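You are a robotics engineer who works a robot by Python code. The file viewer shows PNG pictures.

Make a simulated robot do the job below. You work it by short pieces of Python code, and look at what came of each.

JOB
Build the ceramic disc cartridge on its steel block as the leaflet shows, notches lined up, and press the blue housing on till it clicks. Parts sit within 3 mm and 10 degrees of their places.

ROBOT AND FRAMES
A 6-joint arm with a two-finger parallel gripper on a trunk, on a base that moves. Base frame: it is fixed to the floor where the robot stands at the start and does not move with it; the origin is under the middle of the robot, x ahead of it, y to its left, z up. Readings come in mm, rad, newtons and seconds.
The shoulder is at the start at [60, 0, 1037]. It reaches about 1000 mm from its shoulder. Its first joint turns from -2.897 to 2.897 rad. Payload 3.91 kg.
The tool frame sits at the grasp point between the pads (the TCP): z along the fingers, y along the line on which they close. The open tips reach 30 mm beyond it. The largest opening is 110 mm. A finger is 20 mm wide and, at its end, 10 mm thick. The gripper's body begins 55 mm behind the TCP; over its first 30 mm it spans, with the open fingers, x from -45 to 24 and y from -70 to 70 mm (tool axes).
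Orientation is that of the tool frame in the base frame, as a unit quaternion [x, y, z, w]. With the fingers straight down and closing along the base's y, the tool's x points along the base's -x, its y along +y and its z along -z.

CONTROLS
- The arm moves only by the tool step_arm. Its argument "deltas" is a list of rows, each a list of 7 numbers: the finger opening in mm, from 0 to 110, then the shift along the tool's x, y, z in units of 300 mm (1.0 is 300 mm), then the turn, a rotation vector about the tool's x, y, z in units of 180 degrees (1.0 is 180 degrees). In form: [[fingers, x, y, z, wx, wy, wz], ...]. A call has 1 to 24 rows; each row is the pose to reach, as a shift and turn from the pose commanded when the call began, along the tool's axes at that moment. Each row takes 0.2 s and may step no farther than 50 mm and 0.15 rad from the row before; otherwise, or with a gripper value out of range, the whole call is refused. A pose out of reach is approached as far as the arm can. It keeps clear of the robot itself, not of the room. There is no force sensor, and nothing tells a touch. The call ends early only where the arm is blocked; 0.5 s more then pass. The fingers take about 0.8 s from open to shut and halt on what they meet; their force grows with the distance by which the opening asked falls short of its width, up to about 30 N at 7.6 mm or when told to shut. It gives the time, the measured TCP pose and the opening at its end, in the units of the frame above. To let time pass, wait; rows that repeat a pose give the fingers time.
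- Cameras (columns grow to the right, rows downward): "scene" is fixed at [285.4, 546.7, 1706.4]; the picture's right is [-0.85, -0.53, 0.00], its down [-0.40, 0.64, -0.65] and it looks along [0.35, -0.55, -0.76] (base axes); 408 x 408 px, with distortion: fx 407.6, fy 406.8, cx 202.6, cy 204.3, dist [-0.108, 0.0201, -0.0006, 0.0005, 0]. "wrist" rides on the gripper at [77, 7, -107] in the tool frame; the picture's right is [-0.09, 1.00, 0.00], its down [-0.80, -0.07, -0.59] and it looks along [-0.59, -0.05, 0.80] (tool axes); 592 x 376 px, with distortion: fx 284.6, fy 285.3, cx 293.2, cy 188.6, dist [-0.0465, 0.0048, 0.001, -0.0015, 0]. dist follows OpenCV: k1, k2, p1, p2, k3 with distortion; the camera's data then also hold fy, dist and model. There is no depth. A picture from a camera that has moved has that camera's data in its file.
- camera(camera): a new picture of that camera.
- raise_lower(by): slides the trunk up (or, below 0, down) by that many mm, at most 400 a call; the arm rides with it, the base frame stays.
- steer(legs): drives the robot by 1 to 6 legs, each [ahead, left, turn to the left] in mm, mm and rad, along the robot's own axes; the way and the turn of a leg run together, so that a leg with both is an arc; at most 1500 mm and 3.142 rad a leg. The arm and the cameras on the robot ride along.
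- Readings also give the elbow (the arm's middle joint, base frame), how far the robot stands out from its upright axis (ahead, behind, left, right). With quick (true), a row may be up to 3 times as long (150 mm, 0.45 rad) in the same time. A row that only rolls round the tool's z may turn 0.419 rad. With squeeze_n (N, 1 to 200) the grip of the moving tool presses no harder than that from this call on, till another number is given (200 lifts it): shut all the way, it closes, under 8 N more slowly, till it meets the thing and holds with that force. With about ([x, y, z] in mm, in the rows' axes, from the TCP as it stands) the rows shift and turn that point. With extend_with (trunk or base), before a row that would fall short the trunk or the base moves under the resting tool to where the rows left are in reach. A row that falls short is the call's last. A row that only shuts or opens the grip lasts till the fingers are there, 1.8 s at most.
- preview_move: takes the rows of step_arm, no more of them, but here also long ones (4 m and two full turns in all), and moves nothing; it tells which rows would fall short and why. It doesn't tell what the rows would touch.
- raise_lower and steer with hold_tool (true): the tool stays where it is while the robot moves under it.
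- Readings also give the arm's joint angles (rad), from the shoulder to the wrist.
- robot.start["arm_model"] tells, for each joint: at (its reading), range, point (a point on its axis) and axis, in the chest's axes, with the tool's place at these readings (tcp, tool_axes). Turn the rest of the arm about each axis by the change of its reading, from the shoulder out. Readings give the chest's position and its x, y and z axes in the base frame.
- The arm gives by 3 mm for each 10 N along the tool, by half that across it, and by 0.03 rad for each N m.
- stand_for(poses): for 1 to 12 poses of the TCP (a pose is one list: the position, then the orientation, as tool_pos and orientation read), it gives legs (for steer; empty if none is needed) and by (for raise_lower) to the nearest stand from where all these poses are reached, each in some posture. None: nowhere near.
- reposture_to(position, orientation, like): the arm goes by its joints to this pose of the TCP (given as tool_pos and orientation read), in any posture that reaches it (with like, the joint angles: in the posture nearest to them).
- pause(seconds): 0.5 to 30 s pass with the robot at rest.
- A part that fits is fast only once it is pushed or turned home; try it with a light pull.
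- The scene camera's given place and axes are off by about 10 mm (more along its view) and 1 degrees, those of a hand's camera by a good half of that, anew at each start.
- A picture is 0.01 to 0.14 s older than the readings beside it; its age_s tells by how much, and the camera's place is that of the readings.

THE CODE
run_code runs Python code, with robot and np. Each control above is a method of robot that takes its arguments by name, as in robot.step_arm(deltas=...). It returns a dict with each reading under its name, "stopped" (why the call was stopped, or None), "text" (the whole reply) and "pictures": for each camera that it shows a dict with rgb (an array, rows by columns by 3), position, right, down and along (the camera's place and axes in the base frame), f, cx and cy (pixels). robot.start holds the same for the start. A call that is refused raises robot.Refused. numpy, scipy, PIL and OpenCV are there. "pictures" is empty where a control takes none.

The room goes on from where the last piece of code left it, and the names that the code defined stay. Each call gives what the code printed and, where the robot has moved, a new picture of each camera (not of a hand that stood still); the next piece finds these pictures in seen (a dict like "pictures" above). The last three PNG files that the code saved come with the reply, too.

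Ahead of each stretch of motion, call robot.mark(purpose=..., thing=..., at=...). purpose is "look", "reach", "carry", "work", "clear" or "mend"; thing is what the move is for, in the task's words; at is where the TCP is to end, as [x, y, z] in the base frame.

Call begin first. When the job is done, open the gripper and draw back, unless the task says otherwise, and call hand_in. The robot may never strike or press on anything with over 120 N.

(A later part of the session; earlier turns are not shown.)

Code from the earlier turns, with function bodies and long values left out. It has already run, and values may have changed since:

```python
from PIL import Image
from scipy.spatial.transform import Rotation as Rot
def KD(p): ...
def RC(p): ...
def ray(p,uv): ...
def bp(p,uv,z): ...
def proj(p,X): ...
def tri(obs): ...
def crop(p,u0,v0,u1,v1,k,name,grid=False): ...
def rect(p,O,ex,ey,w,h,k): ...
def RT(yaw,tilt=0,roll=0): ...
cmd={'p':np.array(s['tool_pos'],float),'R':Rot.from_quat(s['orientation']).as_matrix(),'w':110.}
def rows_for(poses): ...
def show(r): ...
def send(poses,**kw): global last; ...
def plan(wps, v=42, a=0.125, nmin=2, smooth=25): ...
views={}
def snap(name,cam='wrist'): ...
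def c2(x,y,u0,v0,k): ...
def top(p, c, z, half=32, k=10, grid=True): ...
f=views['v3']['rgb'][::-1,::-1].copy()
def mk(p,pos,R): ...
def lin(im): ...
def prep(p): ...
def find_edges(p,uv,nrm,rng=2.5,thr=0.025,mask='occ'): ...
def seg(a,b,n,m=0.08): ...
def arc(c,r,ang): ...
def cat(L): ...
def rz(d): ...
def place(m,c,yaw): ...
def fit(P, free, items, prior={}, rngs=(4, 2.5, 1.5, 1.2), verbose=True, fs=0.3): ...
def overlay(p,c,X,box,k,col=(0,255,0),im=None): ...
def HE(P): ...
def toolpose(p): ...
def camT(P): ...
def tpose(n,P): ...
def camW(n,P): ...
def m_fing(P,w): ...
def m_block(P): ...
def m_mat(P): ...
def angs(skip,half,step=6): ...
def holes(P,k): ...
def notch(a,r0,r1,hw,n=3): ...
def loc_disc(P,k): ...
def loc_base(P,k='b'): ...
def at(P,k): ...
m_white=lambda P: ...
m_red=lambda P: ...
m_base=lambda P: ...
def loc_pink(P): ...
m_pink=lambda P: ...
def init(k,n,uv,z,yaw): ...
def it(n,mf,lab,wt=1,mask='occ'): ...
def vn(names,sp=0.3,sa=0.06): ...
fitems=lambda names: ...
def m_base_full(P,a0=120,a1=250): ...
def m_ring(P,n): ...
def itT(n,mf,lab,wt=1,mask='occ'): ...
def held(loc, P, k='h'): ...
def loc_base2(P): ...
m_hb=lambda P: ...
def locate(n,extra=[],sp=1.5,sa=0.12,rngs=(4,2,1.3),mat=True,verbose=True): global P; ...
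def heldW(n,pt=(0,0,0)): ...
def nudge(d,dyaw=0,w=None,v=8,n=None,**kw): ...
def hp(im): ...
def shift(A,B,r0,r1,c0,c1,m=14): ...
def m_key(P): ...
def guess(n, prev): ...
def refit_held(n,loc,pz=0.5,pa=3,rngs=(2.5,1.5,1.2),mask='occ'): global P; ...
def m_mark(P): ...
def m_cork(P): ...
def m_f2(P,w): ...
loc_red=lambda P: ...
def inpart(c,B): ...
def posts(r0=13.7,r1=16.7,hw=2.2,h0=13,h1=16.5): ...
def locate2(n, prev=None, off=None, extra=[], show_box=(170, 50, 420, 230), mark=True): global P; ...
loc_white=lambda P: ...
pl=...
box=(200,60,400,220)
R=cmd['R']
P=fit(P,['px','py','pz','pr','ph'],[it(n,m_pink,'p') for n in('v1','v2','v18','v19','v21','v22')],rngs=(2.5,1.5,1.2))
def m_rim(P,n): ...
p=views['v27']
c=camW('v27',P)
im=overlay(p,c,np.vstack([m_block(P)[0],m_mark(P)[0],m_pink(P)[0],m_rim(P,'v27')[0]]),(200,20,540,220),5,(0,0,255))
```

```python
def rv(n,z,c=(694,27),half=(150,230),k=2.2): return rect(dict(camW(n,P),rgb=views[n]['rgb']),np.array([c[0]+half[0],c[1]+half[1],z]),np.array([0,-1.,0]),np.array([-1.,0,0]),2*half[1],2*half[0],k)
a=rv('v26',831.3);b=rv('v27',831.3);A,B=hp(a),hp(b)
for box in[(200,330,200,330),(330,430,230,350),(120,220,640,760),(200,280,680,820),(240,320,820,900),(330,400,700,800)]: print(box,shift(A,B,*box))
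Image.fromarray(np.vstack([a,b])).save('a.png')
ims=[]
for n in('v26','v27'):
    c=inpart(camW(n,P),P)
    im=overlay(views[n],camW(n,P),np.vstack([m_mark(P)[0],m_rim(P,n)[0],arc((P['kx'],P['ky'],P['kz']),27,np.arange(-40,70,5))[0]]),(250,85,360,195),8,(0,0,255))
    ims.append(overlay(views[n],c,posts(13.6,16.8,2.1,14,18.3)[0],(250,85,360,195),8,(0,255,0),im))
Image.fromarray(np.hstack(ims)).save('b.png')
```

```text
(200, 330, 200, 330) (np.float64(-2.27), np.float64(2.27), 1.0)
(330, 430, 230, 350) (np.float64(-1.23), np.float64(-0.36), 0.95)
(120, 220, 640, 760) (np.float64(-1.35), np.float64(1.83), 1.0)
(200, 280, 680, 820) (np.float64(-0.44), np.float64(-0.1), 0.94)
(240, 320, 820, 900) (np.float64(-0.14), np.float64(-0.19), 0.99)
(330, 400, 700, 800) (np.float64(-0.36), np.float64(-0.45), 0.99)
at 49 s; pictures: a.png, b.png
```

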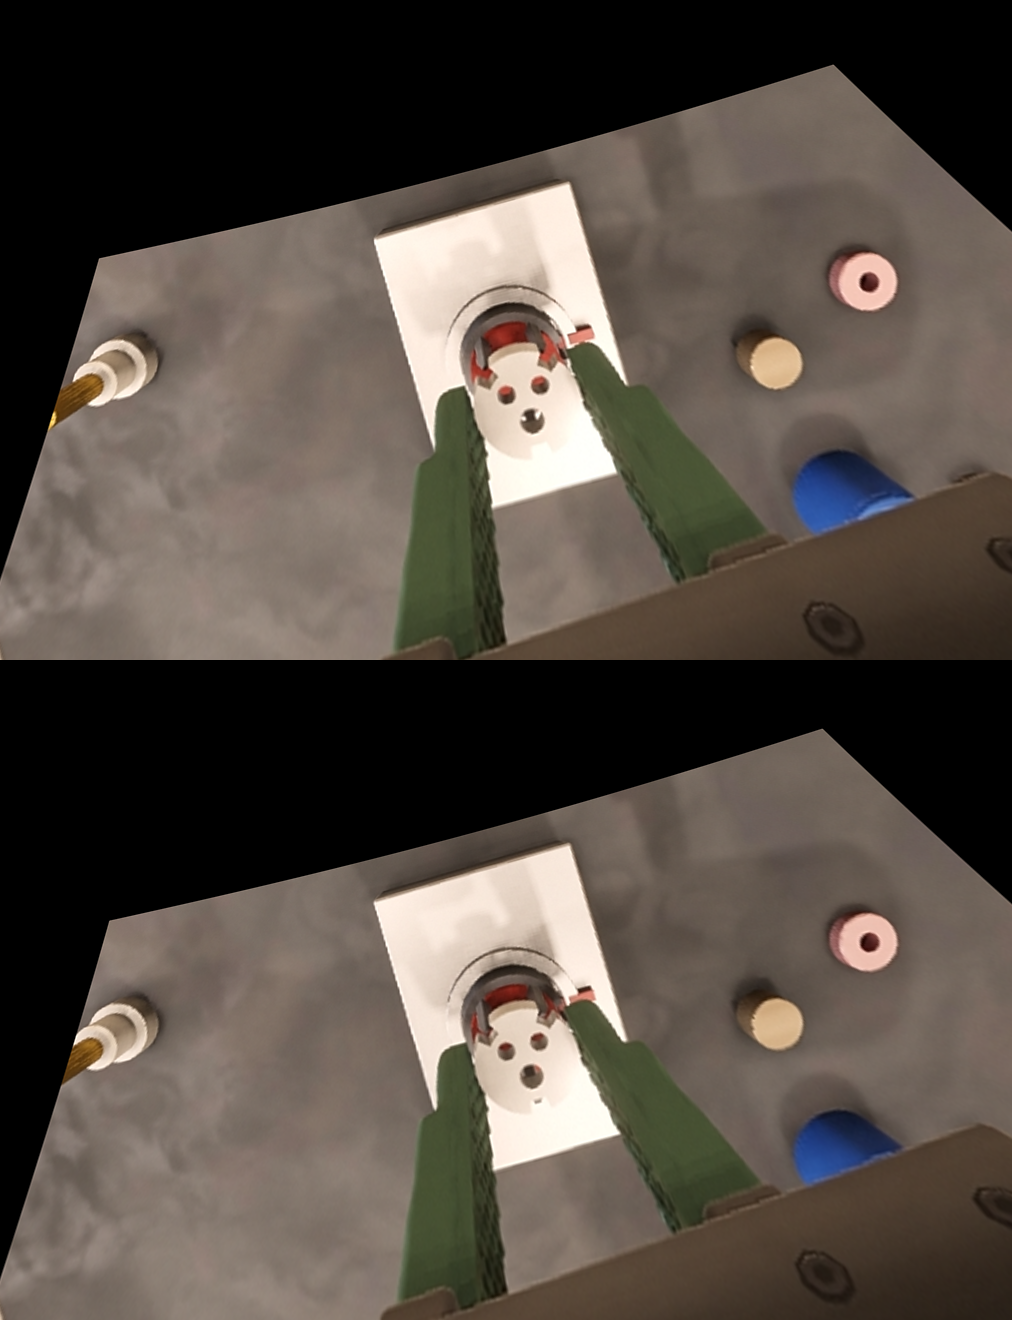

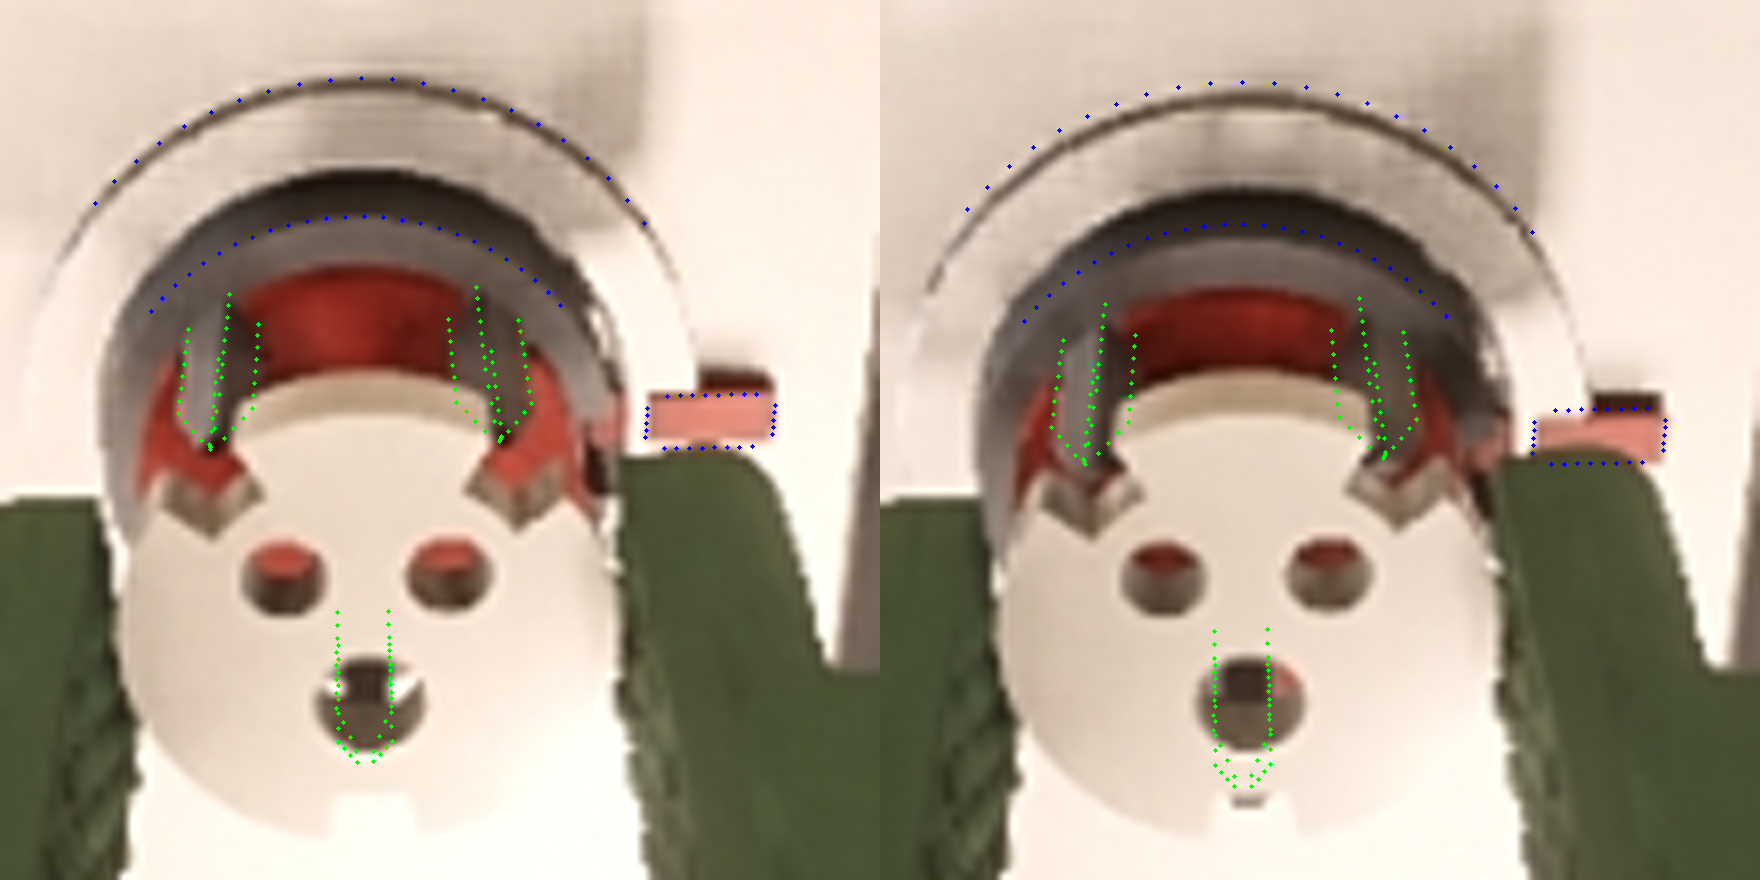

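```python
def score(Q,items):
    sc=0
    for lab,pp,cf,mf,mask,wt in items:
        cc=cf(Q);X,T=mf(Q);uv=proj(cc,X);t=proj(cc,X+0.05*T)-uv;t/=np.linalg.norm(t,axis=1)[:,None];nn=np.c_[t[:,1],-t[:,0]]
        e,ok=find_edges(pp,uv,nn,1.5,mask=mask);sc+=wt*np.exp(-(((e-uv)*nn).sum(1)[ok]/0.35)**2).sum()
    return sc
def m_ringfoot(P,n):
    c=camW(n,P)['position'];az=np.degrees(np.arctan2(c[1]-P['ky'],c[0]-P['kx']))
    return arc((P['kx'],P['ky'],P['kz']),27.2,[a for a in az+np.arange(-45,46,5) if abs((a-286.3+180)%360-180)>10])
def locate3(n,extra=[],mark=False,base=None):
    global P
    fr,pr=vn([n],1.8,0.1);res=[]
    items=[it(n,m_block,'k'),it(n,m_mat,'m',0.4)]+([it(n,m_mark,'y',1.0)] if mark else [])+extra
    p0=toolpose(views[n])[0];b=(cmd['p'] if base is None else base)+[1.2,1.2,0.6]-p0
    for d in((0,0,0),(1.2,0,0),(-1.2,0,0),(0,1.2,0),(0,-1.2,0),(0,0,1.5),-b):
        Q=dict(P);Q.update({k:0. for k in fr});Q[n+'dx'],Q[n+'dy'],Q[n+'dz']=b+d
        Q=fit(Q,fr,items,prior=pr,rngs=(2,1.5,1.2),verbose=False);res.append((score(Q,items),Q))
    res.sort(key=lambda r:-r[0]);print([(round(float(s_)),tpose(n,Q)[0].round(1).tolist()) for s_,Q in res])
    P=res[0][1];pos,R=tpose(n,P);print('tool',pos,'minus cmd',pos-cmd['p'],'rot',Rot.from_matrix(R@cmd['R'].T).as_rotvec(degrees=True))
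locate3('v27',extra=[it('v27',m_pink,'p',1.0),it('v27',m_cork,'c',0.5)])
Q=fit(P,['bx','by'],[it('v27',lambda P:m_rim(P,'v27'),'rim')],rngs=(1.5,1.2))
print(heldW('v27',(0,0,-5.8)))
```

```text
[(104, [694.8, 27.1, 909.2]), (96, [693.9, 26.7, 909.1]), (96, [693.9, 26.7, 909.1]), (96, [693.9, 26.7, 909.1]), (96, [693.9, 26.7, 909.1]), (79, [692.7, 26.0, 909.1]), (79, [692.7, 26.0, 909.1])]
tool [694.79   27.117 909.163] minus cmd [2.49  1.167 0.663] rot [0.119 0.123 0.052]
bx=693.95±0.05  by=27.23±0.09
v27rim n=25 med=0.08
(array([694.509,  27.081, 878.618]), np.float64(196.8052522604224))
at 49 s; pictures: none, as the robot has not moved
```

```python
c=cmd['p'].copy();R=cmd['R']
send([(c+[-0.3,0.1,-1.5],R,0),(c+[-0.4,0.2,-3.5],R,0),(c+[-0.5,0.2,-6.5],R,0),(c+[-0.5,0.2,-10],R,0),(c+[-0.5,0.2,-12.2],R,0),(c+[-0.5,0.2,-13.2],R,0)])
p=snap('v28');locate3('v28',extra=[it('v28',m_pink,'p',1.0),it('v28',m_cork,'c',0.5)]);refit_held('v28',loc_white,pz=0.5)
print(heldW('v28',(0,0,-5.8)),'target',at(P,'b'))
crop(p,220,90,380,210,8,'a.png');
```

```text
t 50.1 pos [693.0, 27.4, 895.1] err [ 1.2   1.25 -0.2 ] rot err [0.   0.   0.21] yaw -160.19 w 33.4 stopped None q [-0.145, 0.991, 0.0, 1.063, 0.002, 1.086, 2.941]
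[(98, [693.2, 27.2, 896.3]), (98, [693.2, 27.2, 896.3]), (98, [693.2, 27.2, 896.3]), (98, [693.2, 27.2, 896.3]), (97, [693.2, 27.2, 896.3]), (97, [693.2, 27.2, 896.3]), (85, [692.2, 26.8, 896.2])]
tool [693.198  27.223 896.267] minus cmd [1.398 1.073 0.967] rot [0.125 0.106 0.062]
hx=-0.30±0.18  hy=-0.08±0.03  hz=24.79±0.30  hyaw=-3.66±0.29  hax=0.50±0.51  hay=0.57±0.35
v28h n=115 med=0.20
(array([692.906,  27.24 , 865.679]), np.float64(196.0013320259493)) target ((np.float64(693.9546877985912), np.float64(27.5237553729331), np.float64(861.7773201145337)), np.float64(196.36678650179965))
at 50 s; pictures: scene, wrist, a.png
```

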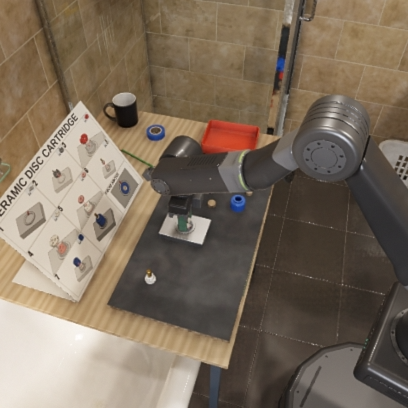

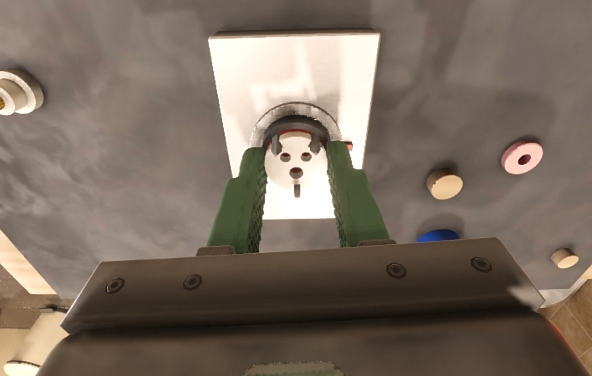

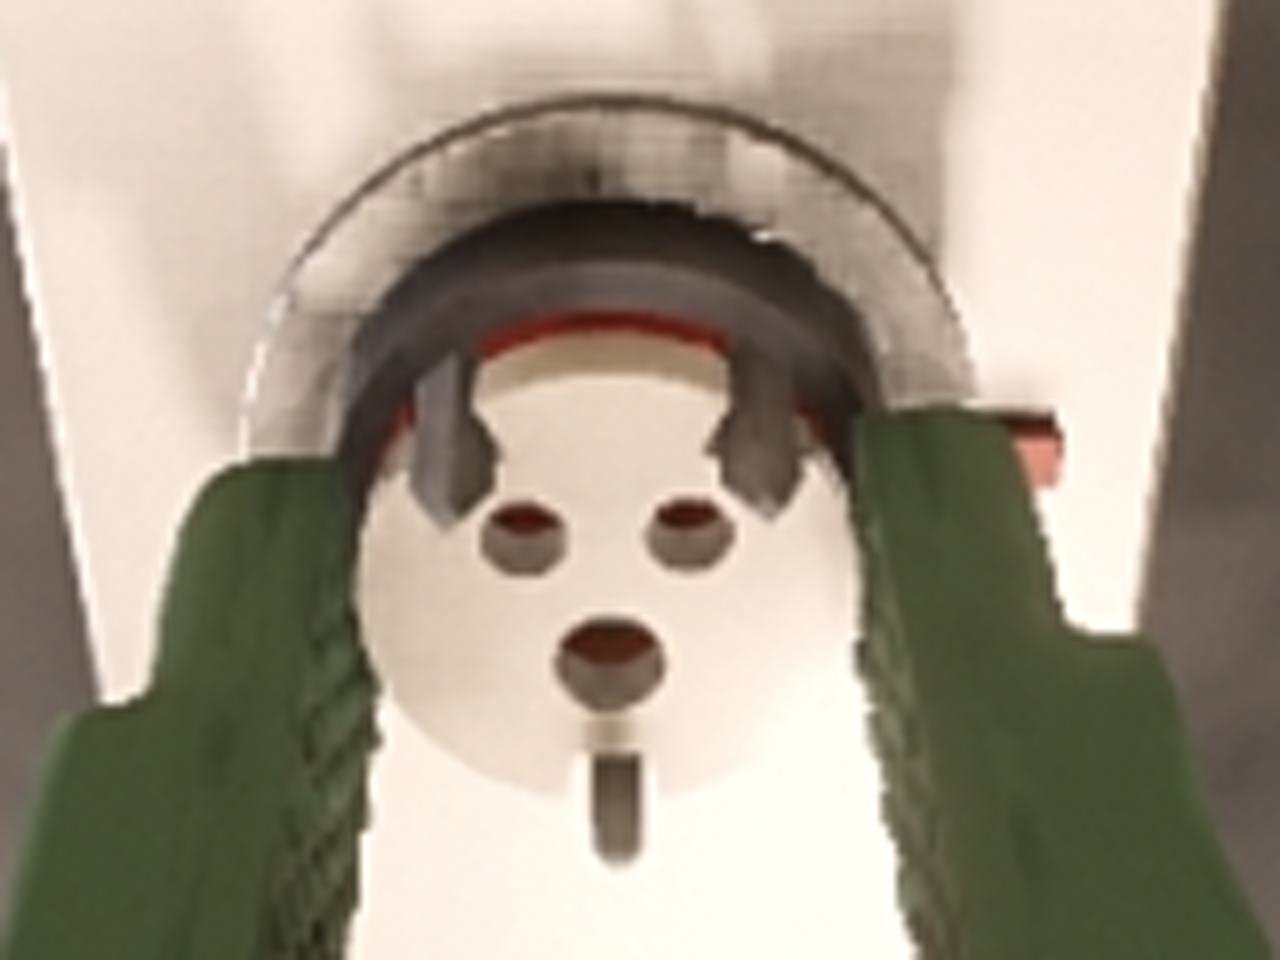

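```python
c=cmd['p'].copy();R=cmd['R']
robot.mark(purpose="clear",thing="white ceramic disc",at=[693,27,921])
send([(c+[0.3,0,-0.2],R,0),(c+[0.3,0,-0.2],R,46)])
send(plan([(c+[0.3,0,25],R,46)],v=18))
p=snap('v29')
robot.mark(purpose="reach",thing="pink ceramic disc",at=[717.7,-131.7,885])
send(plan([((700,-25,922),RT(-161),42),((715,-125,902),RT(-161.5),40),((716,-132.3,884),RT(-161.5),40)],v=36,smooth=14))
p=snap('v30')
crop(views['v29'],220,70,380,200,7,'a.png');crop(p,220,90,380,210,8,'b.png');crop(f,270,200,370,250,14,'c.png');
```

```text
t 50.9 pos [694.4, 27.7, 895.3] err [2.3  1.55 0.2 ] rot err [-0.02   0.113  0.21 ] yaw -160.19 w 46.0 stopped None q [-0.145, 0.995, 0.0, 1.058, 0.0, 1.087, 2.941]
t 51.9 pos [694.2, 26.7, 920.9] err [2.1  0.55 0.6 ] rot err [0.   0.   0.21] yaw -160.19 w 46.0 stopped None q [-0.145, 0.96, 0.0, 1.047, 0.0, 1.133, 2.941]
t 54.4 pos [717.3, -129.3, 883.3] err [ 1.3  3.  -0.7] rot err [-0.471  0.039 -0.084] yaw -161.58 w 40.4 stopped None q [0.096, 1.08, 0.0, 0.913, -0.009, 1.145, 2.728]
at 54 s; pictures: scene, wrist, a.png, b.png, c.png
```

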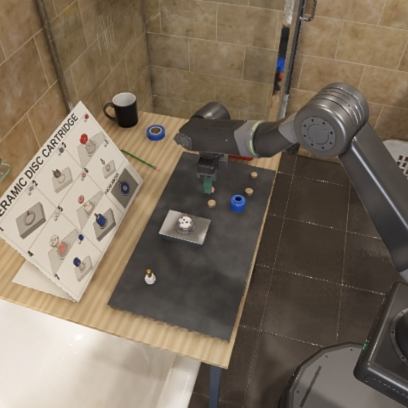

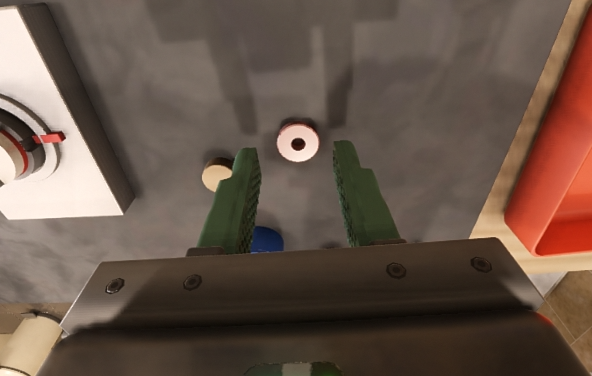

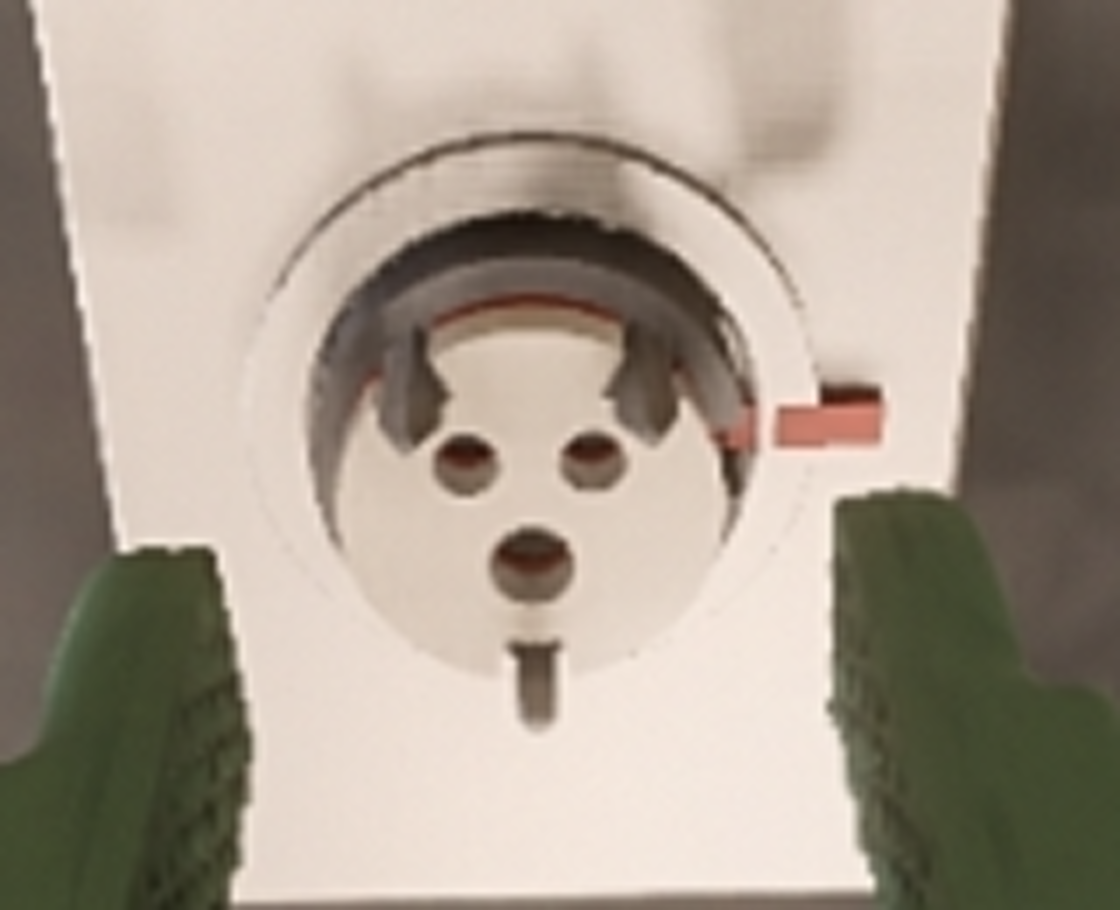

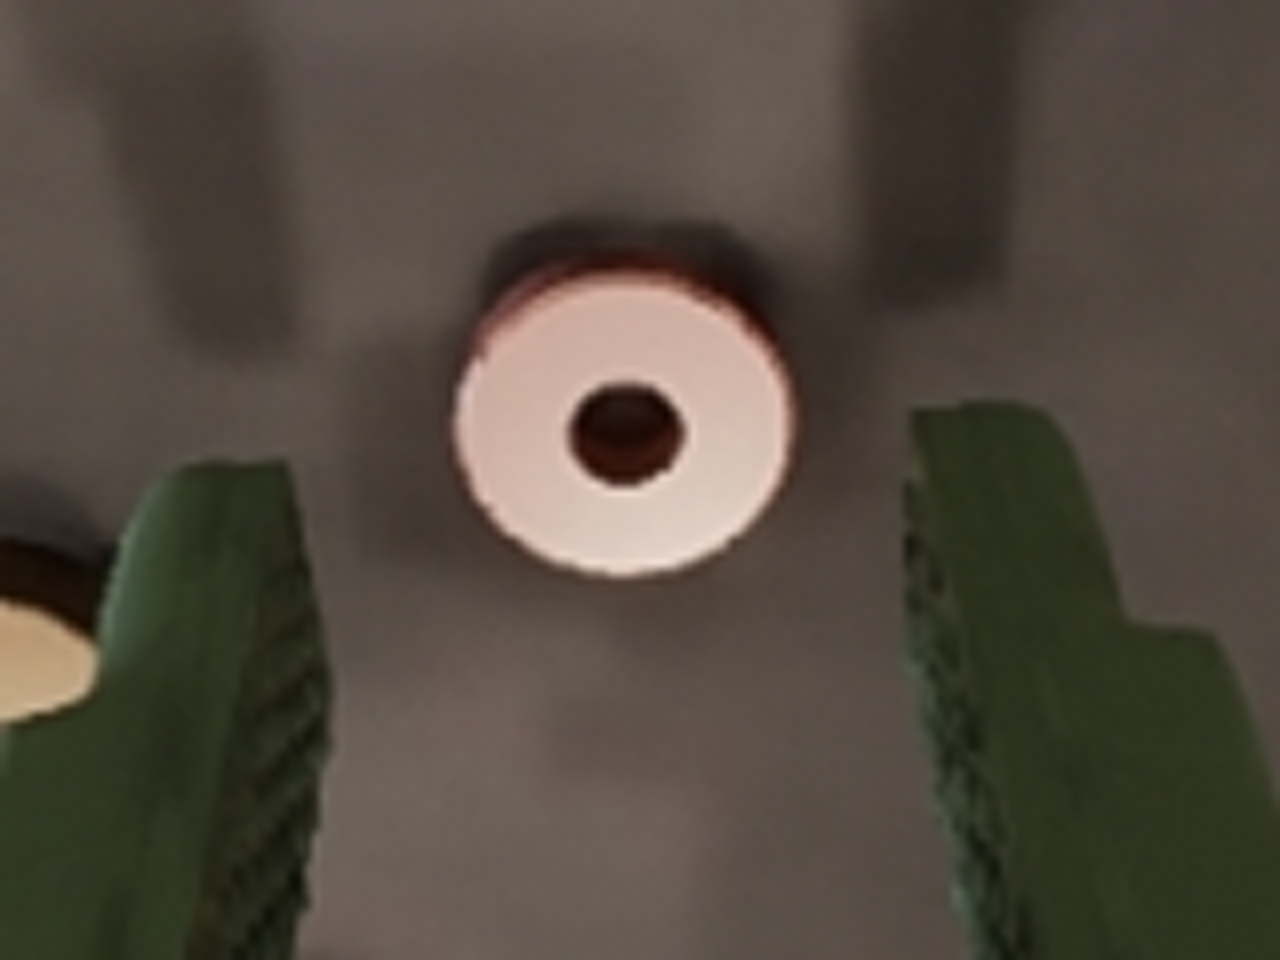

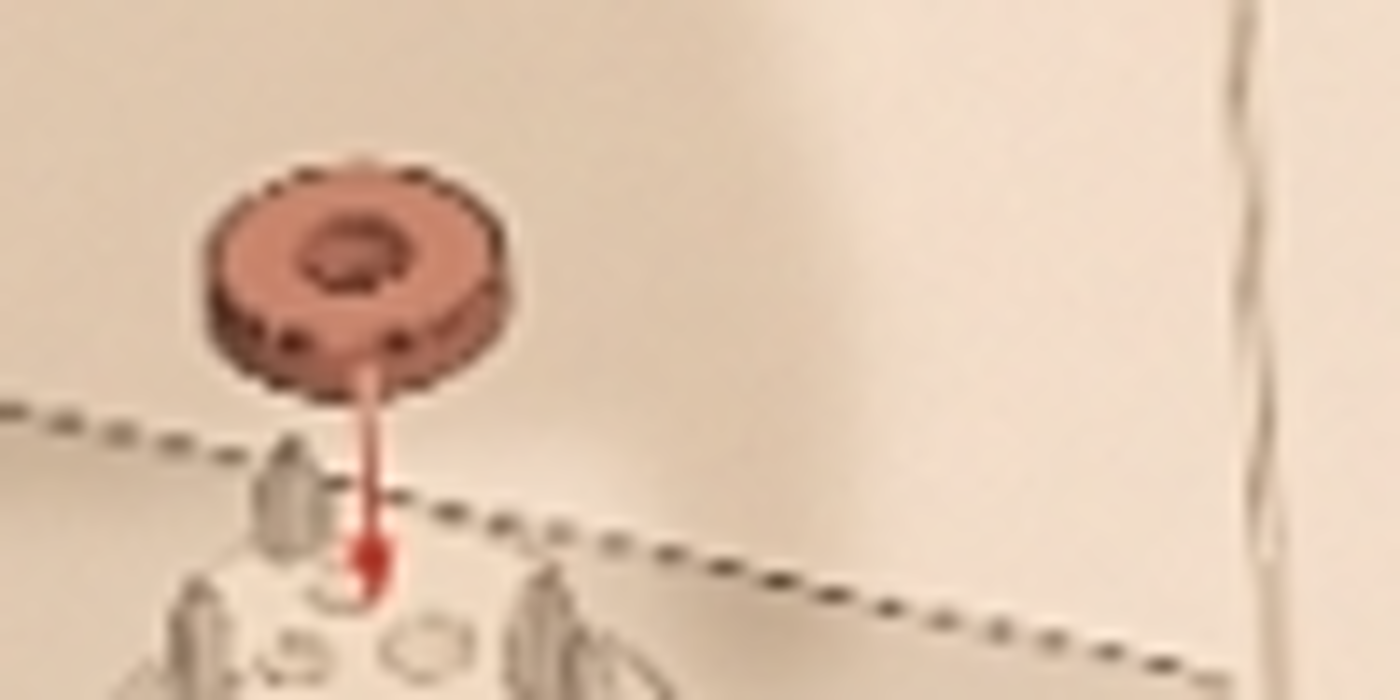

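```python
locate3('v29',extra=[it('v29',m_pink,'p',1.0),it('v29',m_cork,'c',0.5)],mark=True,base=np.array([692.1,26.15,920.3]))
Wd=dict(P,wx=693.3,wy=27.2,wz=871.2,wyaw=196.2)
Wd=fit(Wd,['wx','wy','wz','wyaw'],[it('v29',m_white,'w')],prior={'wz':(871.2,0.4)},rngs=(2,1.5,1.2))
P=fit(P,['bx','by'],[it('v29',lambda P:m_rim(P,'v29'),'rim')],rngs=(1.5,1.2))
locate3('v30',extra=[it('v30',m_pink,'p',1.5)],mark=True)
pos,R=tpose('v30',P);off=pos-cmd['p']
tgt=np.array([P['px'],P['py'],862.8]);print(tgt,off)
robot.mark(purpose="reach",thing="pink ceramic disc",at=[float(x) for x in tgt])
send(plan([(tgt-[off[0],off[1]-0.4,max(off[2],0.3)],RT(-161.5),40)],v=10))
p=snap('v31');locate3('v31',extra=[it('v31',m_pink,'p',1.5)],mark=False)
pos,R=tpose('v31',P);print('disc in tool',R.T@(np.array(at(P,'p')[0])-pos))
Image.fromarray(overlay(p,camW('v31',P),m_pink(P)[0],(220,110,380,220),8)).save('a.png')
```

```text
[(120, [693.7, 27.3, 921.0]), (120, [693.7, 27.2, 921.0]), (120, [693.7, 27.2, 921.0]), (120, [693.7, 27.2, 921.0]), (120, [693.7, 27.3, 921.0]), (120, [693.7, 27.3, 921.0]), (105, [693.0, 27.0, 920.6])]
tool [693.7    27.251 920.961] minus cmd [-22.3   159.551  36.961] rot [0.149 0.087 1.196]
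wx=693.22±0.12  wy=27.13±0.05  wz=871.03±0.24  wyaw=195.76±0.28
v29w n=122 med=0.17
bx=693.42±0.05  by=27.07±0.08
v29rim n=26 med=0.11
[(121, [716.4, -130.3, 883.5]), (121, [716.4, -130.3, 883.5]), (121, [716.4, -130.3, 883.5]), (121, [716.4, -130.3, 883.5]), (121, [716.4, -130.3, 883.5]), (121, [716.4, -130.3, 883.5]), (121, [716.4, -130.3, 883.5])]
tool [ 716.396 -130.282  883.514] minus cmd [ 0.396  2.018 -0.486] rot [-0.287  0.159 -0.173]
[ 717.704 -131.687  862.8  ] [ 0.396  2.018 -0.486]
t 55.6 pos [719.5, -132.5, 862.0] err [ 2.192  0.804 -0.5  ] rot err [-0.471  0.039 -0.084] yaw -161.58 w 40.4 stopped None q [0.099, 1.115, 0.0, 0.908, -0.009, 1.117, 2.724]
[(74, [718.5, -133.1, 862.3]), (74, [718.5, -133.1, 862.3]), (72, [718.8, -133.3, 862.3]), (72, [718.8, -133.3, 862.3]), (72, [718.8, -133.2, 862.3]), (72, [718.8, -133.2, 862.3]), (60, [719.1, -132.6, 862.8])]
tool [ 718.459 -133.131  862.322] minus cmd [ 1.151  0.173 -0.178] rot [-0.373  0.206 -0.194]
disc in tool [-0.124 -1.736 25.389]
at 56 s; pictures: scene, wrist, a.png
```

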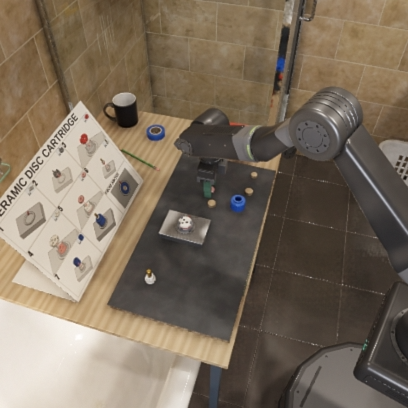

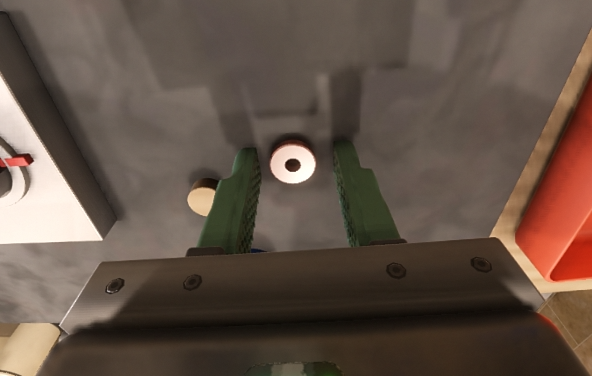

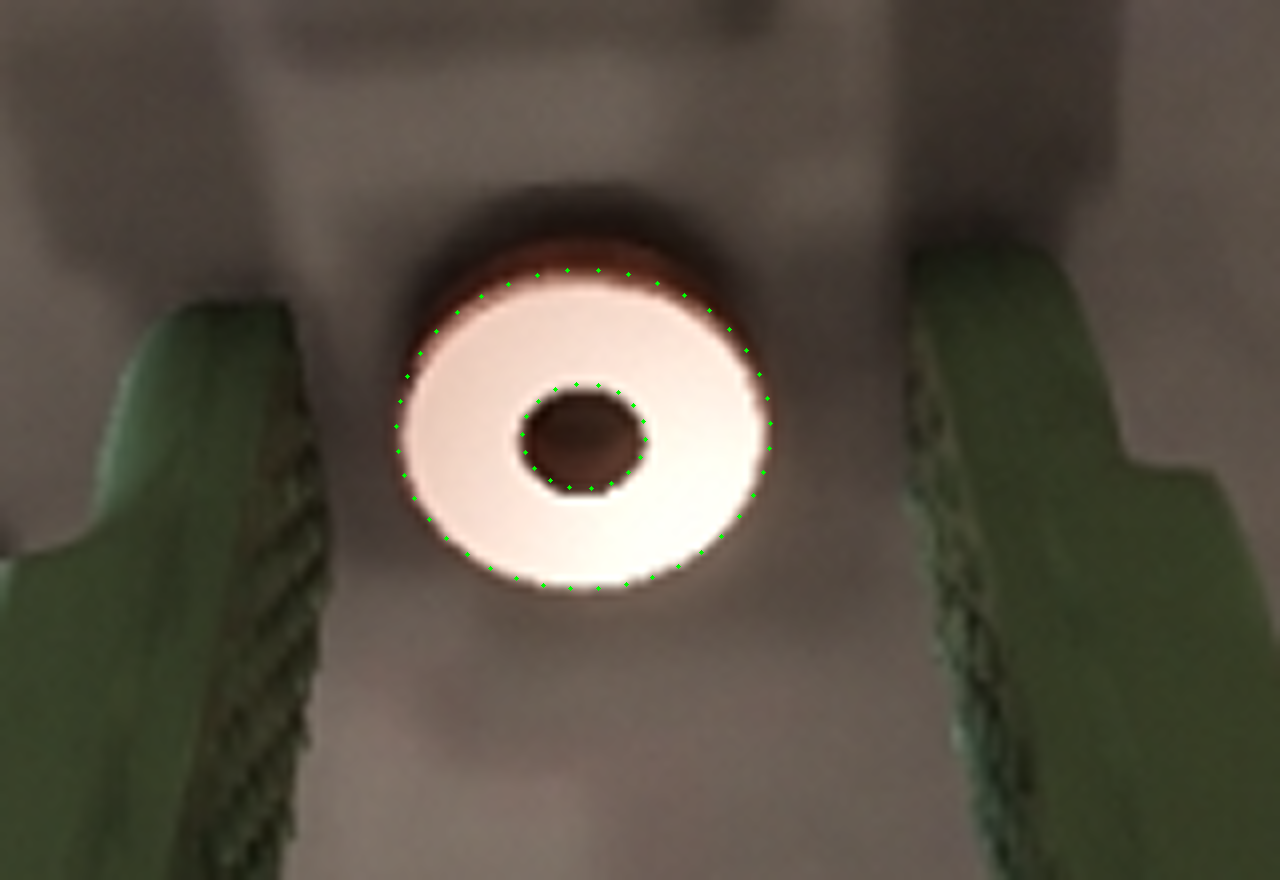

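```python
c=cmd['p']+[-1.3,0.4,0.1]
send([(c,cmd['R'],33),(c,cmd['R'],0)],squeeze_n=12)
p=snap('v32')
def loc_pink2(P): return cat([loc_pink(P),arc((0,0,-5.6),P['pr'],np.arange(135,226,9))])
def refit_round(n,loc,pz=0.4,pa=1.5,rngs=(3,2,1.2),mask='occ'):
    global P
    P=fit(P,['hx','hy','hz','hax','hay'],[itT(n,lambda P:held(loc(P),P),'h',mask=mask)],prior={'hz':(P['hz'],pz),'hax':(0,pa),'hay':(0,pa)},rngs=rngs)
P.update(hx=1.2,hy=0,hz=25.4,hyaw=0,hax=0,hay=0);refit_round('v32',loc_pink)
Image.fromarray(overlay(p,camT(P),held(loc_pink2(P),P)[0],(220,110,380,220),8)).save('a.png')
```

```text
t 56.9 pos [718.1, -131.4, 862.5] err [ 2.092  1.504 -0.1  ] rot err [-0.095 -0.132 -0.084] yaw -161.58 w 24.0 stopped None q [0.099, 1.11, 0.0, 0.915, -0.002, 1.112, 2.721]
hx=-0.00±0.23  hy=-0.23±0.06  hz=25.87±0.36  hax=1.43±0.79  hay=1.33±0.51
v32h n=55 med=0.32
at 57 s; pictures: scene, wrist, a.png
```

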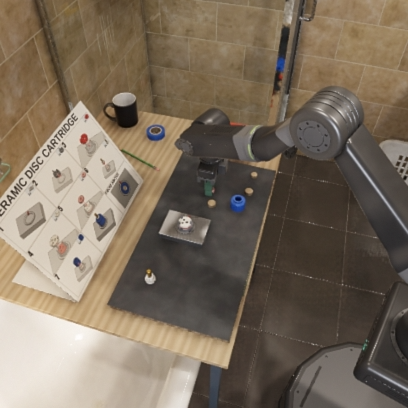

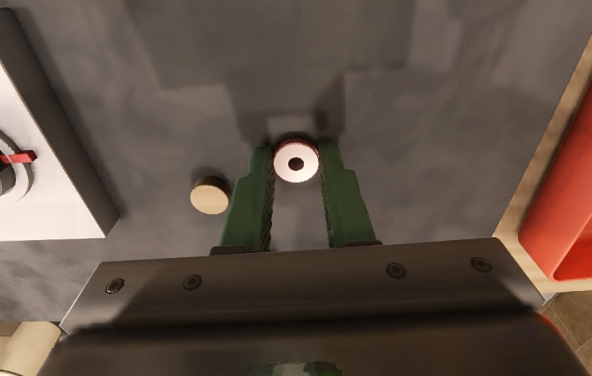

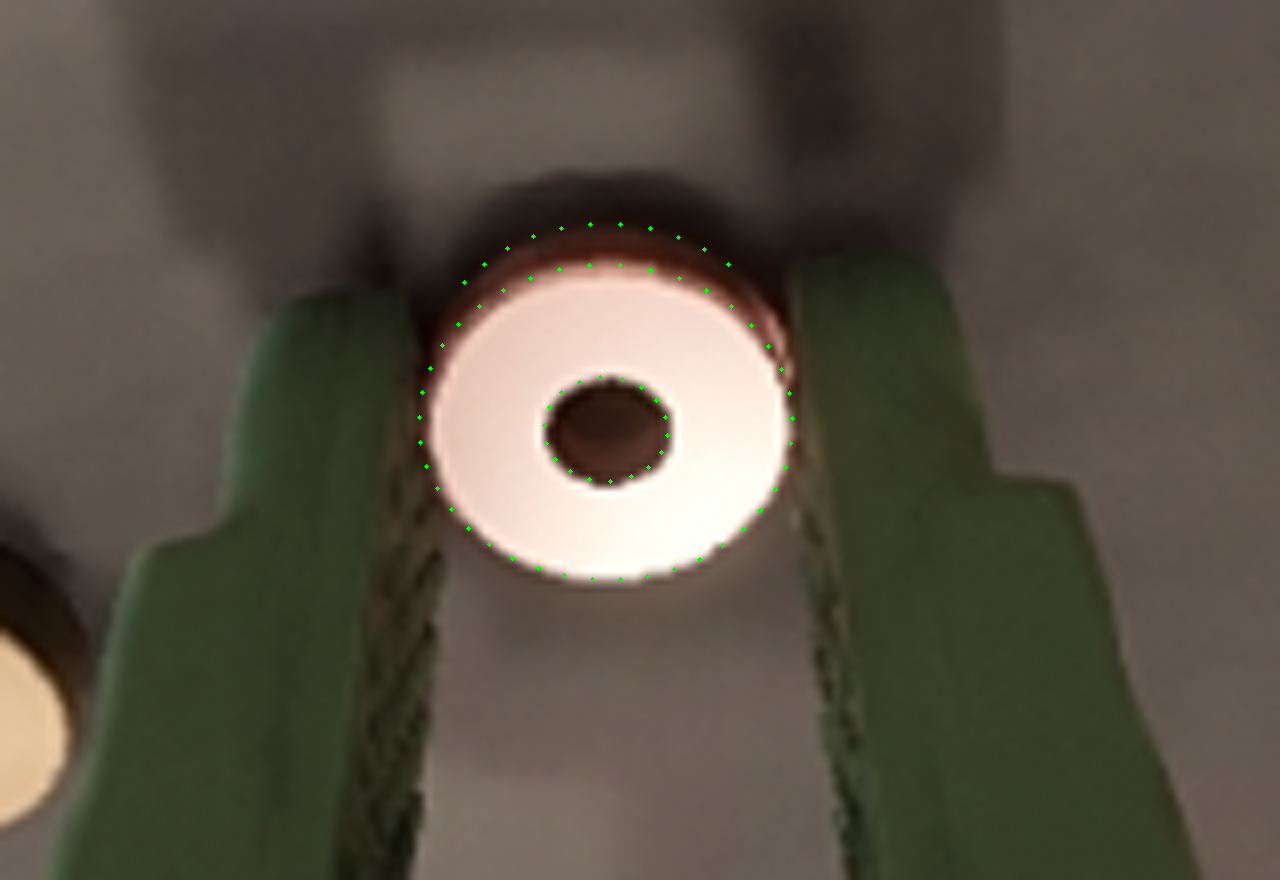

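```python
robot.mark(purpose="carry",thing="pink ceramic disc",at=[693.3,27.1,902])
c=cmd['p'].copy()
pl=plan([(c+[0,2,34],RT(-161.5),0),((700,-25,926),RT(-162),0),((692,22,925),RT(-162.5),0),((691.8,25.8,914),RT(-162.5),0)],v=30,smooth=12)
print(len(pl),robot.preview_move(deltas=rows_for(pl))['text'])
send(pl)
def m_stand(P): return arc((P['sx'],P['sy'],P['sz']),P['sr'],np.arange(0,360,12))
P.update(sx=680.7,sy=-84,sz=841.7,sr=10.8)
P=fit(P,['sx','sy','sr'],[it(n,m_stand,'s') for n in('v26','v27','v28','v29')],rngs=(3,2,1.2))
p=snap('v33');ex=lambda n:[it(n,m_stand,'s',1.0),it(n,m_cork,'c',0.5)]
locate3('v33',extra=ex('v33'),mark=True);P['hz']=25.5;refit_round('v33',loc_pink,pz=0.3)
Q=fit(P,['bx','by'],[it('v33',lambda P:m_rim(P,'v33'),'rim')],rngs=(1.5,1.2))
print(heldW('v33',(0,0,-5.6)),'target',at(P,'b'))
box=(230,80,370,200);im=overlay(p,camT(P),held(loc_pink2(P),P)[0],box,9);im=overlay(p,inpart(camW('v33',P),P),posts(13.6,16.8,2.1,14,18.3)[0],box,9,(0,0,255),im);Image.fromarray(im).save('a.png')
```

```text
9 every row is in reach
t 59.1 pos [691.5, 27.4, 914.0] err [-0.3  1.6  0. ] rot err [-0.017  0.113 -0.008] yaw -162.51 w 24.0 stopped None q [-0.147, 0.967, 0.0, 1.056, 0.002, 1.121, 2.985]
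sx=684.26±0.04  sy=-87.69±0.04  sr=10.94±0.03
v26s n=30 med=0.07 | v27s n=30 med=0.06 | v28s n=30 med=0.12 | v29s n=30 med=0.13
[(111, [692.1, 27.6, 914.0]), (111, [692.1, 27.6, 914.0]), (111, [692.1, 27.6, 914.0]), (111, [692.1, 27.6, 914.0]), (111, [692.1, 27.6, 914.0]), (111, [692.1, 27.6, 914.0]), (111, [692.1, 27.6, 914.0])]
tool [692.14   27.599 914.021] minus cmd [0.34  1.799 0.021] rot [ 0.136  0.145 -0.282]
hx=-0.30±0.18  hy=-0.23±0.06  hz=25.77±0.28  hax=0.79±0.69  hay=4.22±0.42
v33h n=58 med=0.34
bx=693.45±0.05  by=27.05±0.09
v33rim n=25 med=0.13
(array([692.123,  27.856, 882.666]), np.float64(197.20554351934885)) target ((np.float64(693.415120989209), np.float64(27.07472643277952), np.float64(861.7773201145337)), np.float64(196.36678650179965))
at 59 s; pictures: scene, wrist, a.png
```

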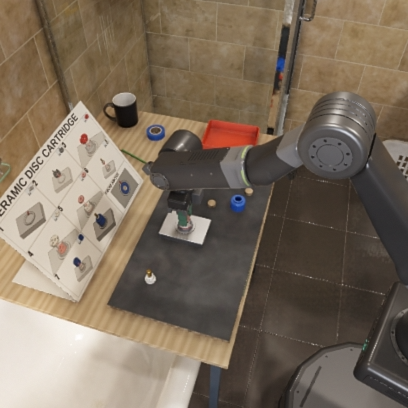

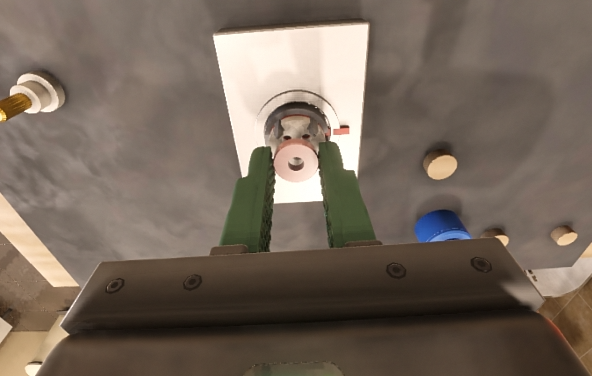

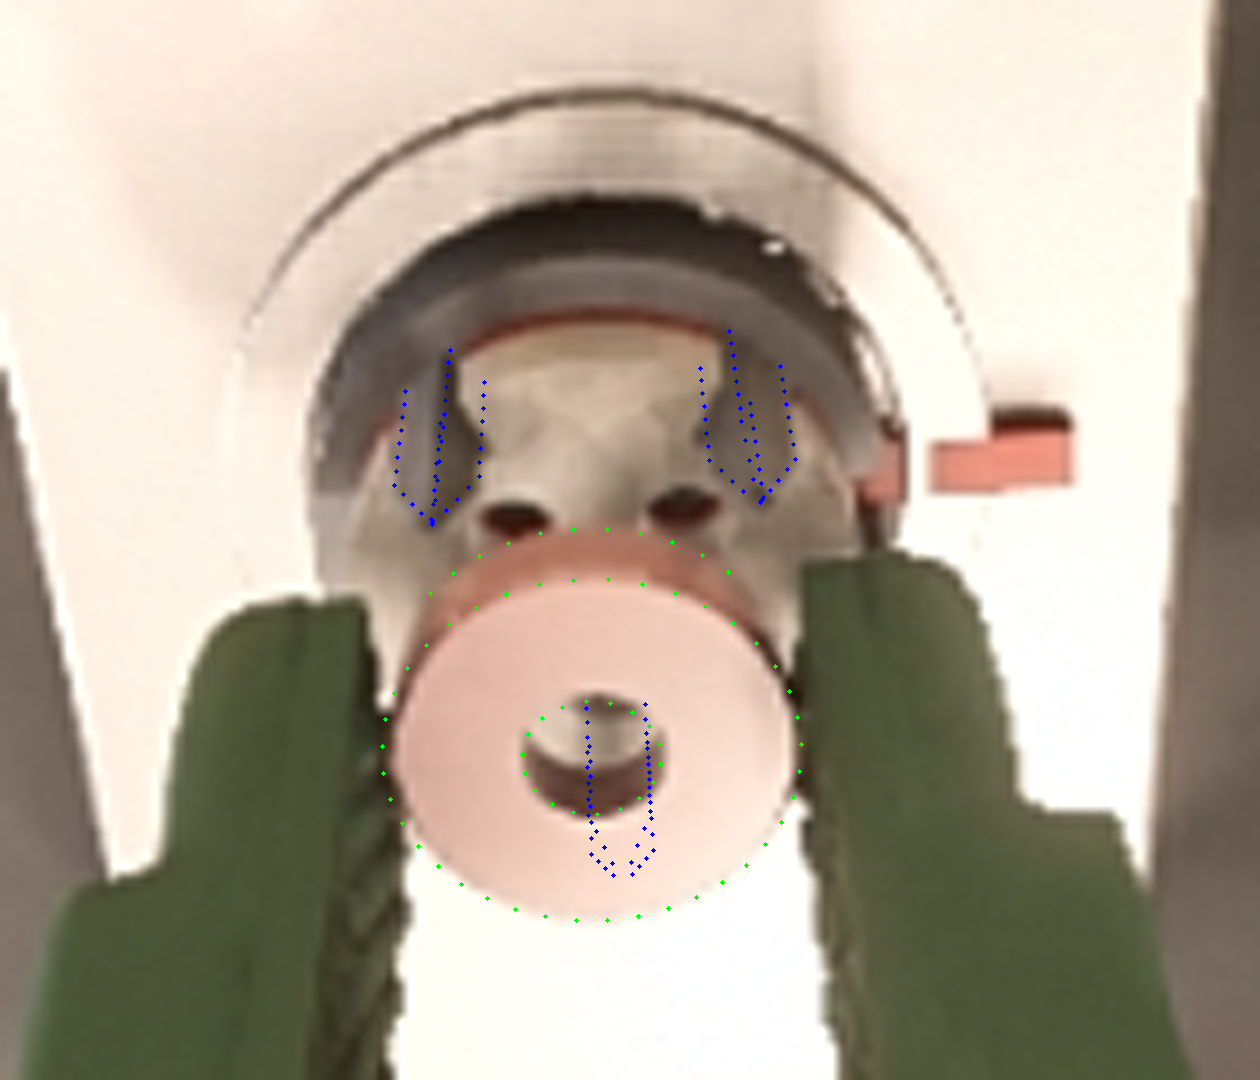

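```python
c=cmd['p'].copy();R=cmd['R']
send([(c+[0.4,-0.2,-1.8],R,0),(c+[0.5,-0.25,-3.8],R,0)])
p=snap('v34');locate3('v34',extra=ex('v34'),mark=False)
P.update(hax=0,hay=0,hz=25.4)
P=fit(P,['hx','hy','pr','ph'],[itT(n,lambda P:held(loc_pink2(P),P),'h') for n in('v33','v34')],rngs=(2,1.5,1.2))
Q=fit(P,['bx','by'],[it('v34',lambda P:m_rim(P,'v34'),'rim')],rngs=(1.5,1.2))
print(heldW('v34',(0,0,-5.6)),'target',at(P,'b'))
box=(230,80,370,200);im=overlay(p,camT(P),held(loc_pink2(P),P)[0],box,9);im=overlay(p,inpart(camW('v34',P),P),posts(13.6,16.8,2.1,14,18.3)[0],box,9,(0,0,255),im);Image.fromarray(im).save('a.png')
```

```text
t 59.7 pos [692.3, 27.7, 910.0] err [-0.    2.15 -0.2 ] rot err [-0.017  0.113 -0.008] yaw -162.51 w 24.0 stopped None q [-0.145, 0.974, 0.0, 1.052, 0.002, 1.117, 2.981]
[(87, [693.6, 27.0, 910.8]), (86, [693.6, 26.9, 910.8]), (86, [693.6, 26.9, 910.8]), (86, [693.6, 26.9, 910.8]), (86, [693.6, 26.9, 910.8]), (70, [692.7, 26.6, 910.4]), (70, [692.7, 26.6, 910.4])]
tool [693.609  26.957 910.82 ] minus cmd [1.309 1.407 0.62 ] rot [ 0.147  0.182 -0.238]
hx=0.01±0.03  hy=-0.01±0.03  pr=12.13±0.02  ph=4.35±0.03
v33h n=69 med=0.13 | v34h n=68 med=0.15
bx=693.43±0.05  by=27.14±0.09
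v34rim n=25 med=0.11
(array([693.517,  27.051, 879.82 ]), np.float64(197.26177501049398)) target ((np.float64(693.415120989209), np.float64(27.07472643277952), np.float64(861.7773201145337)), np.float64(196.36678650179965))
at 60 s; pictures: scene, wrist, a.png
```

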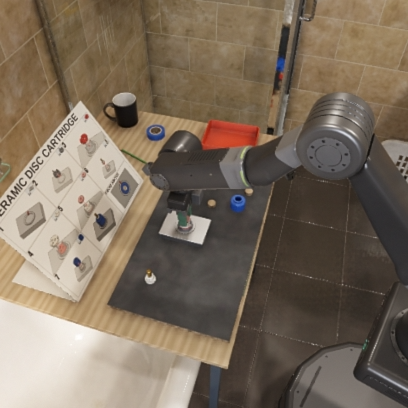

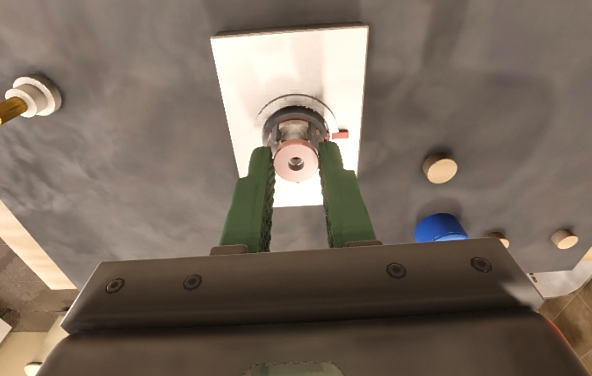

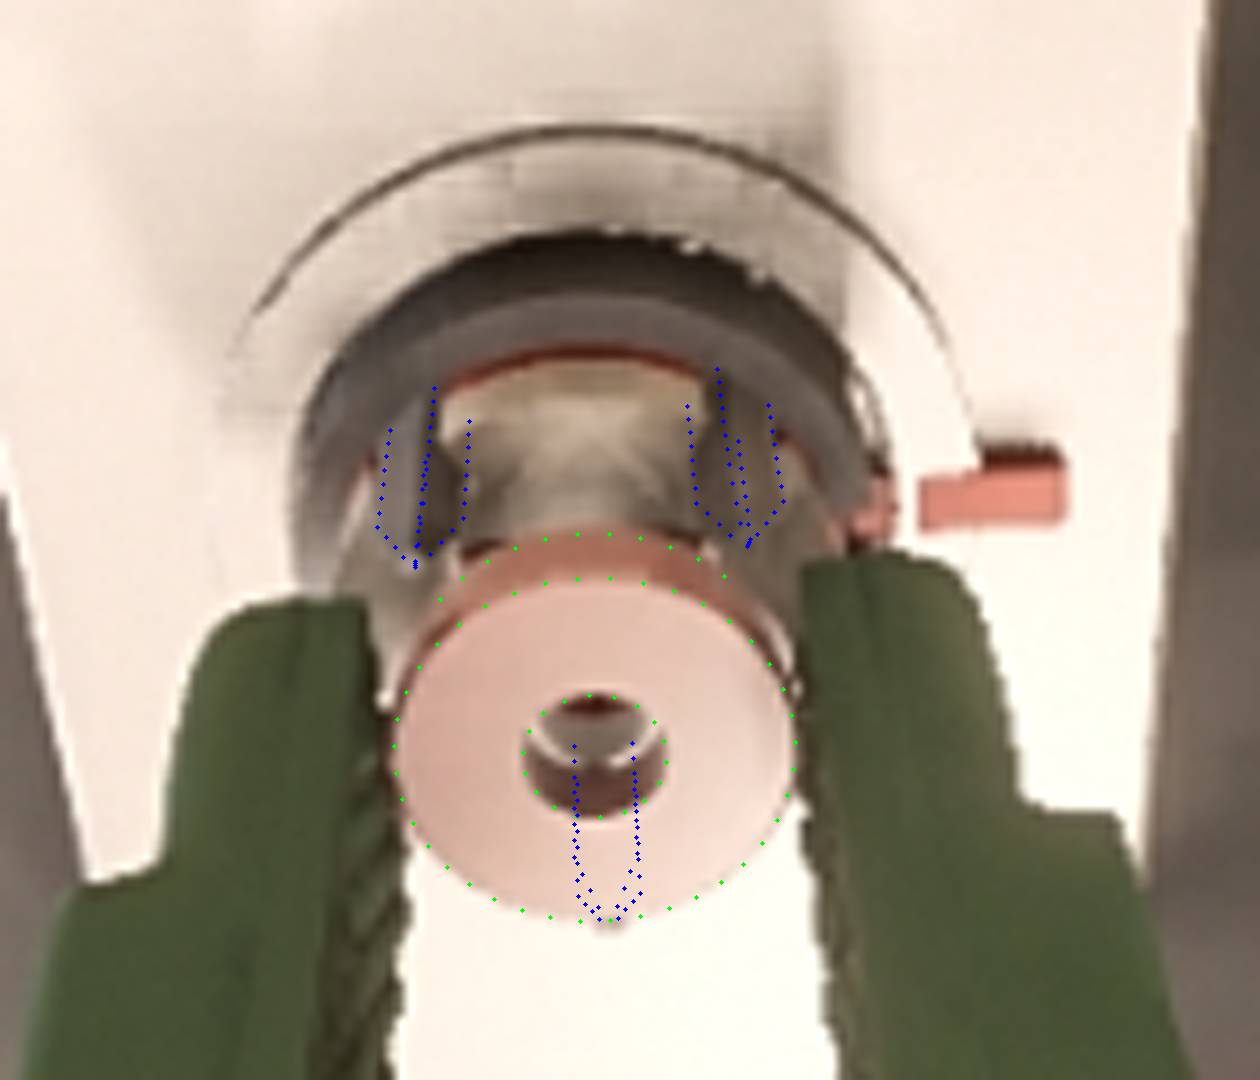

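```python
c=cmd['p'].copy();R=cmd['R']
send([(c+[0,0,-2],R,0),(c+[0,0,-5],R,0),(c+[0,0,-7.5],R,0),(c+[0,0,-8.8],R,0)])
p=snap('v35');locate3('v35',extra=ex('v35'),mark=False)
refit_round('v35',loc_pink2,pz=0.4)
Q=fit(P,['bx','by'],[it('v35',lambda P:m_rim(P,'v35'),'rim')],rngs=(1.5,1.2))
print(heldW('v35',(0,0,-5.6)),'target',at(P,'b'))
crop(p,230,80,370,200,9,'a.png');
```

```text
t 60.8 pos [692.8, 27.1, 902.6] err [0.5  1.55 1.2 ] rot err [-0.113 -0.017 -0.008] yaw -162.51 w 24.0 stopped None q [-0.145, 0.986, 0.0, 1.054, 0.0, 1.103, 2.983]
[(90, [694.2, 27.1, 903.1]), (90, [694.2, 27.1, 903.1]), (90, [694.2, 27.1, 903.1]), (65, [693.2, 26.7, 902.8]), (65, [693.2, 26.7, 902.8]), (65, [693.2, 26.7, 902.8]), (65, [693.2, 26.7, 902.8])]
tool [694.185  27.125 903.138] minus cmd [1.885 1.575 1.738] rot [ 0.115  0.082 -0.286]
hx=0.12±0.19  hy=-0.03±0.04  hz=25.23±0.32  hax=-0.83±0.79  hay=0.03±0.55
v35h n=67 med=0.15
bx=693.46±0.05  by=27.04±0.11
v35rim n=23 med=0.09
(array([694.23 ,  27.331, 872.313]), np.float64(197.21348239511545)) target ((np.float64(693.415120989209), np.float64(27.07472643277952), np.float64(861.7773201145337)), np.float64(196.36678650179965))
at 61 s; pictures: scene, wrist, a.png
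```

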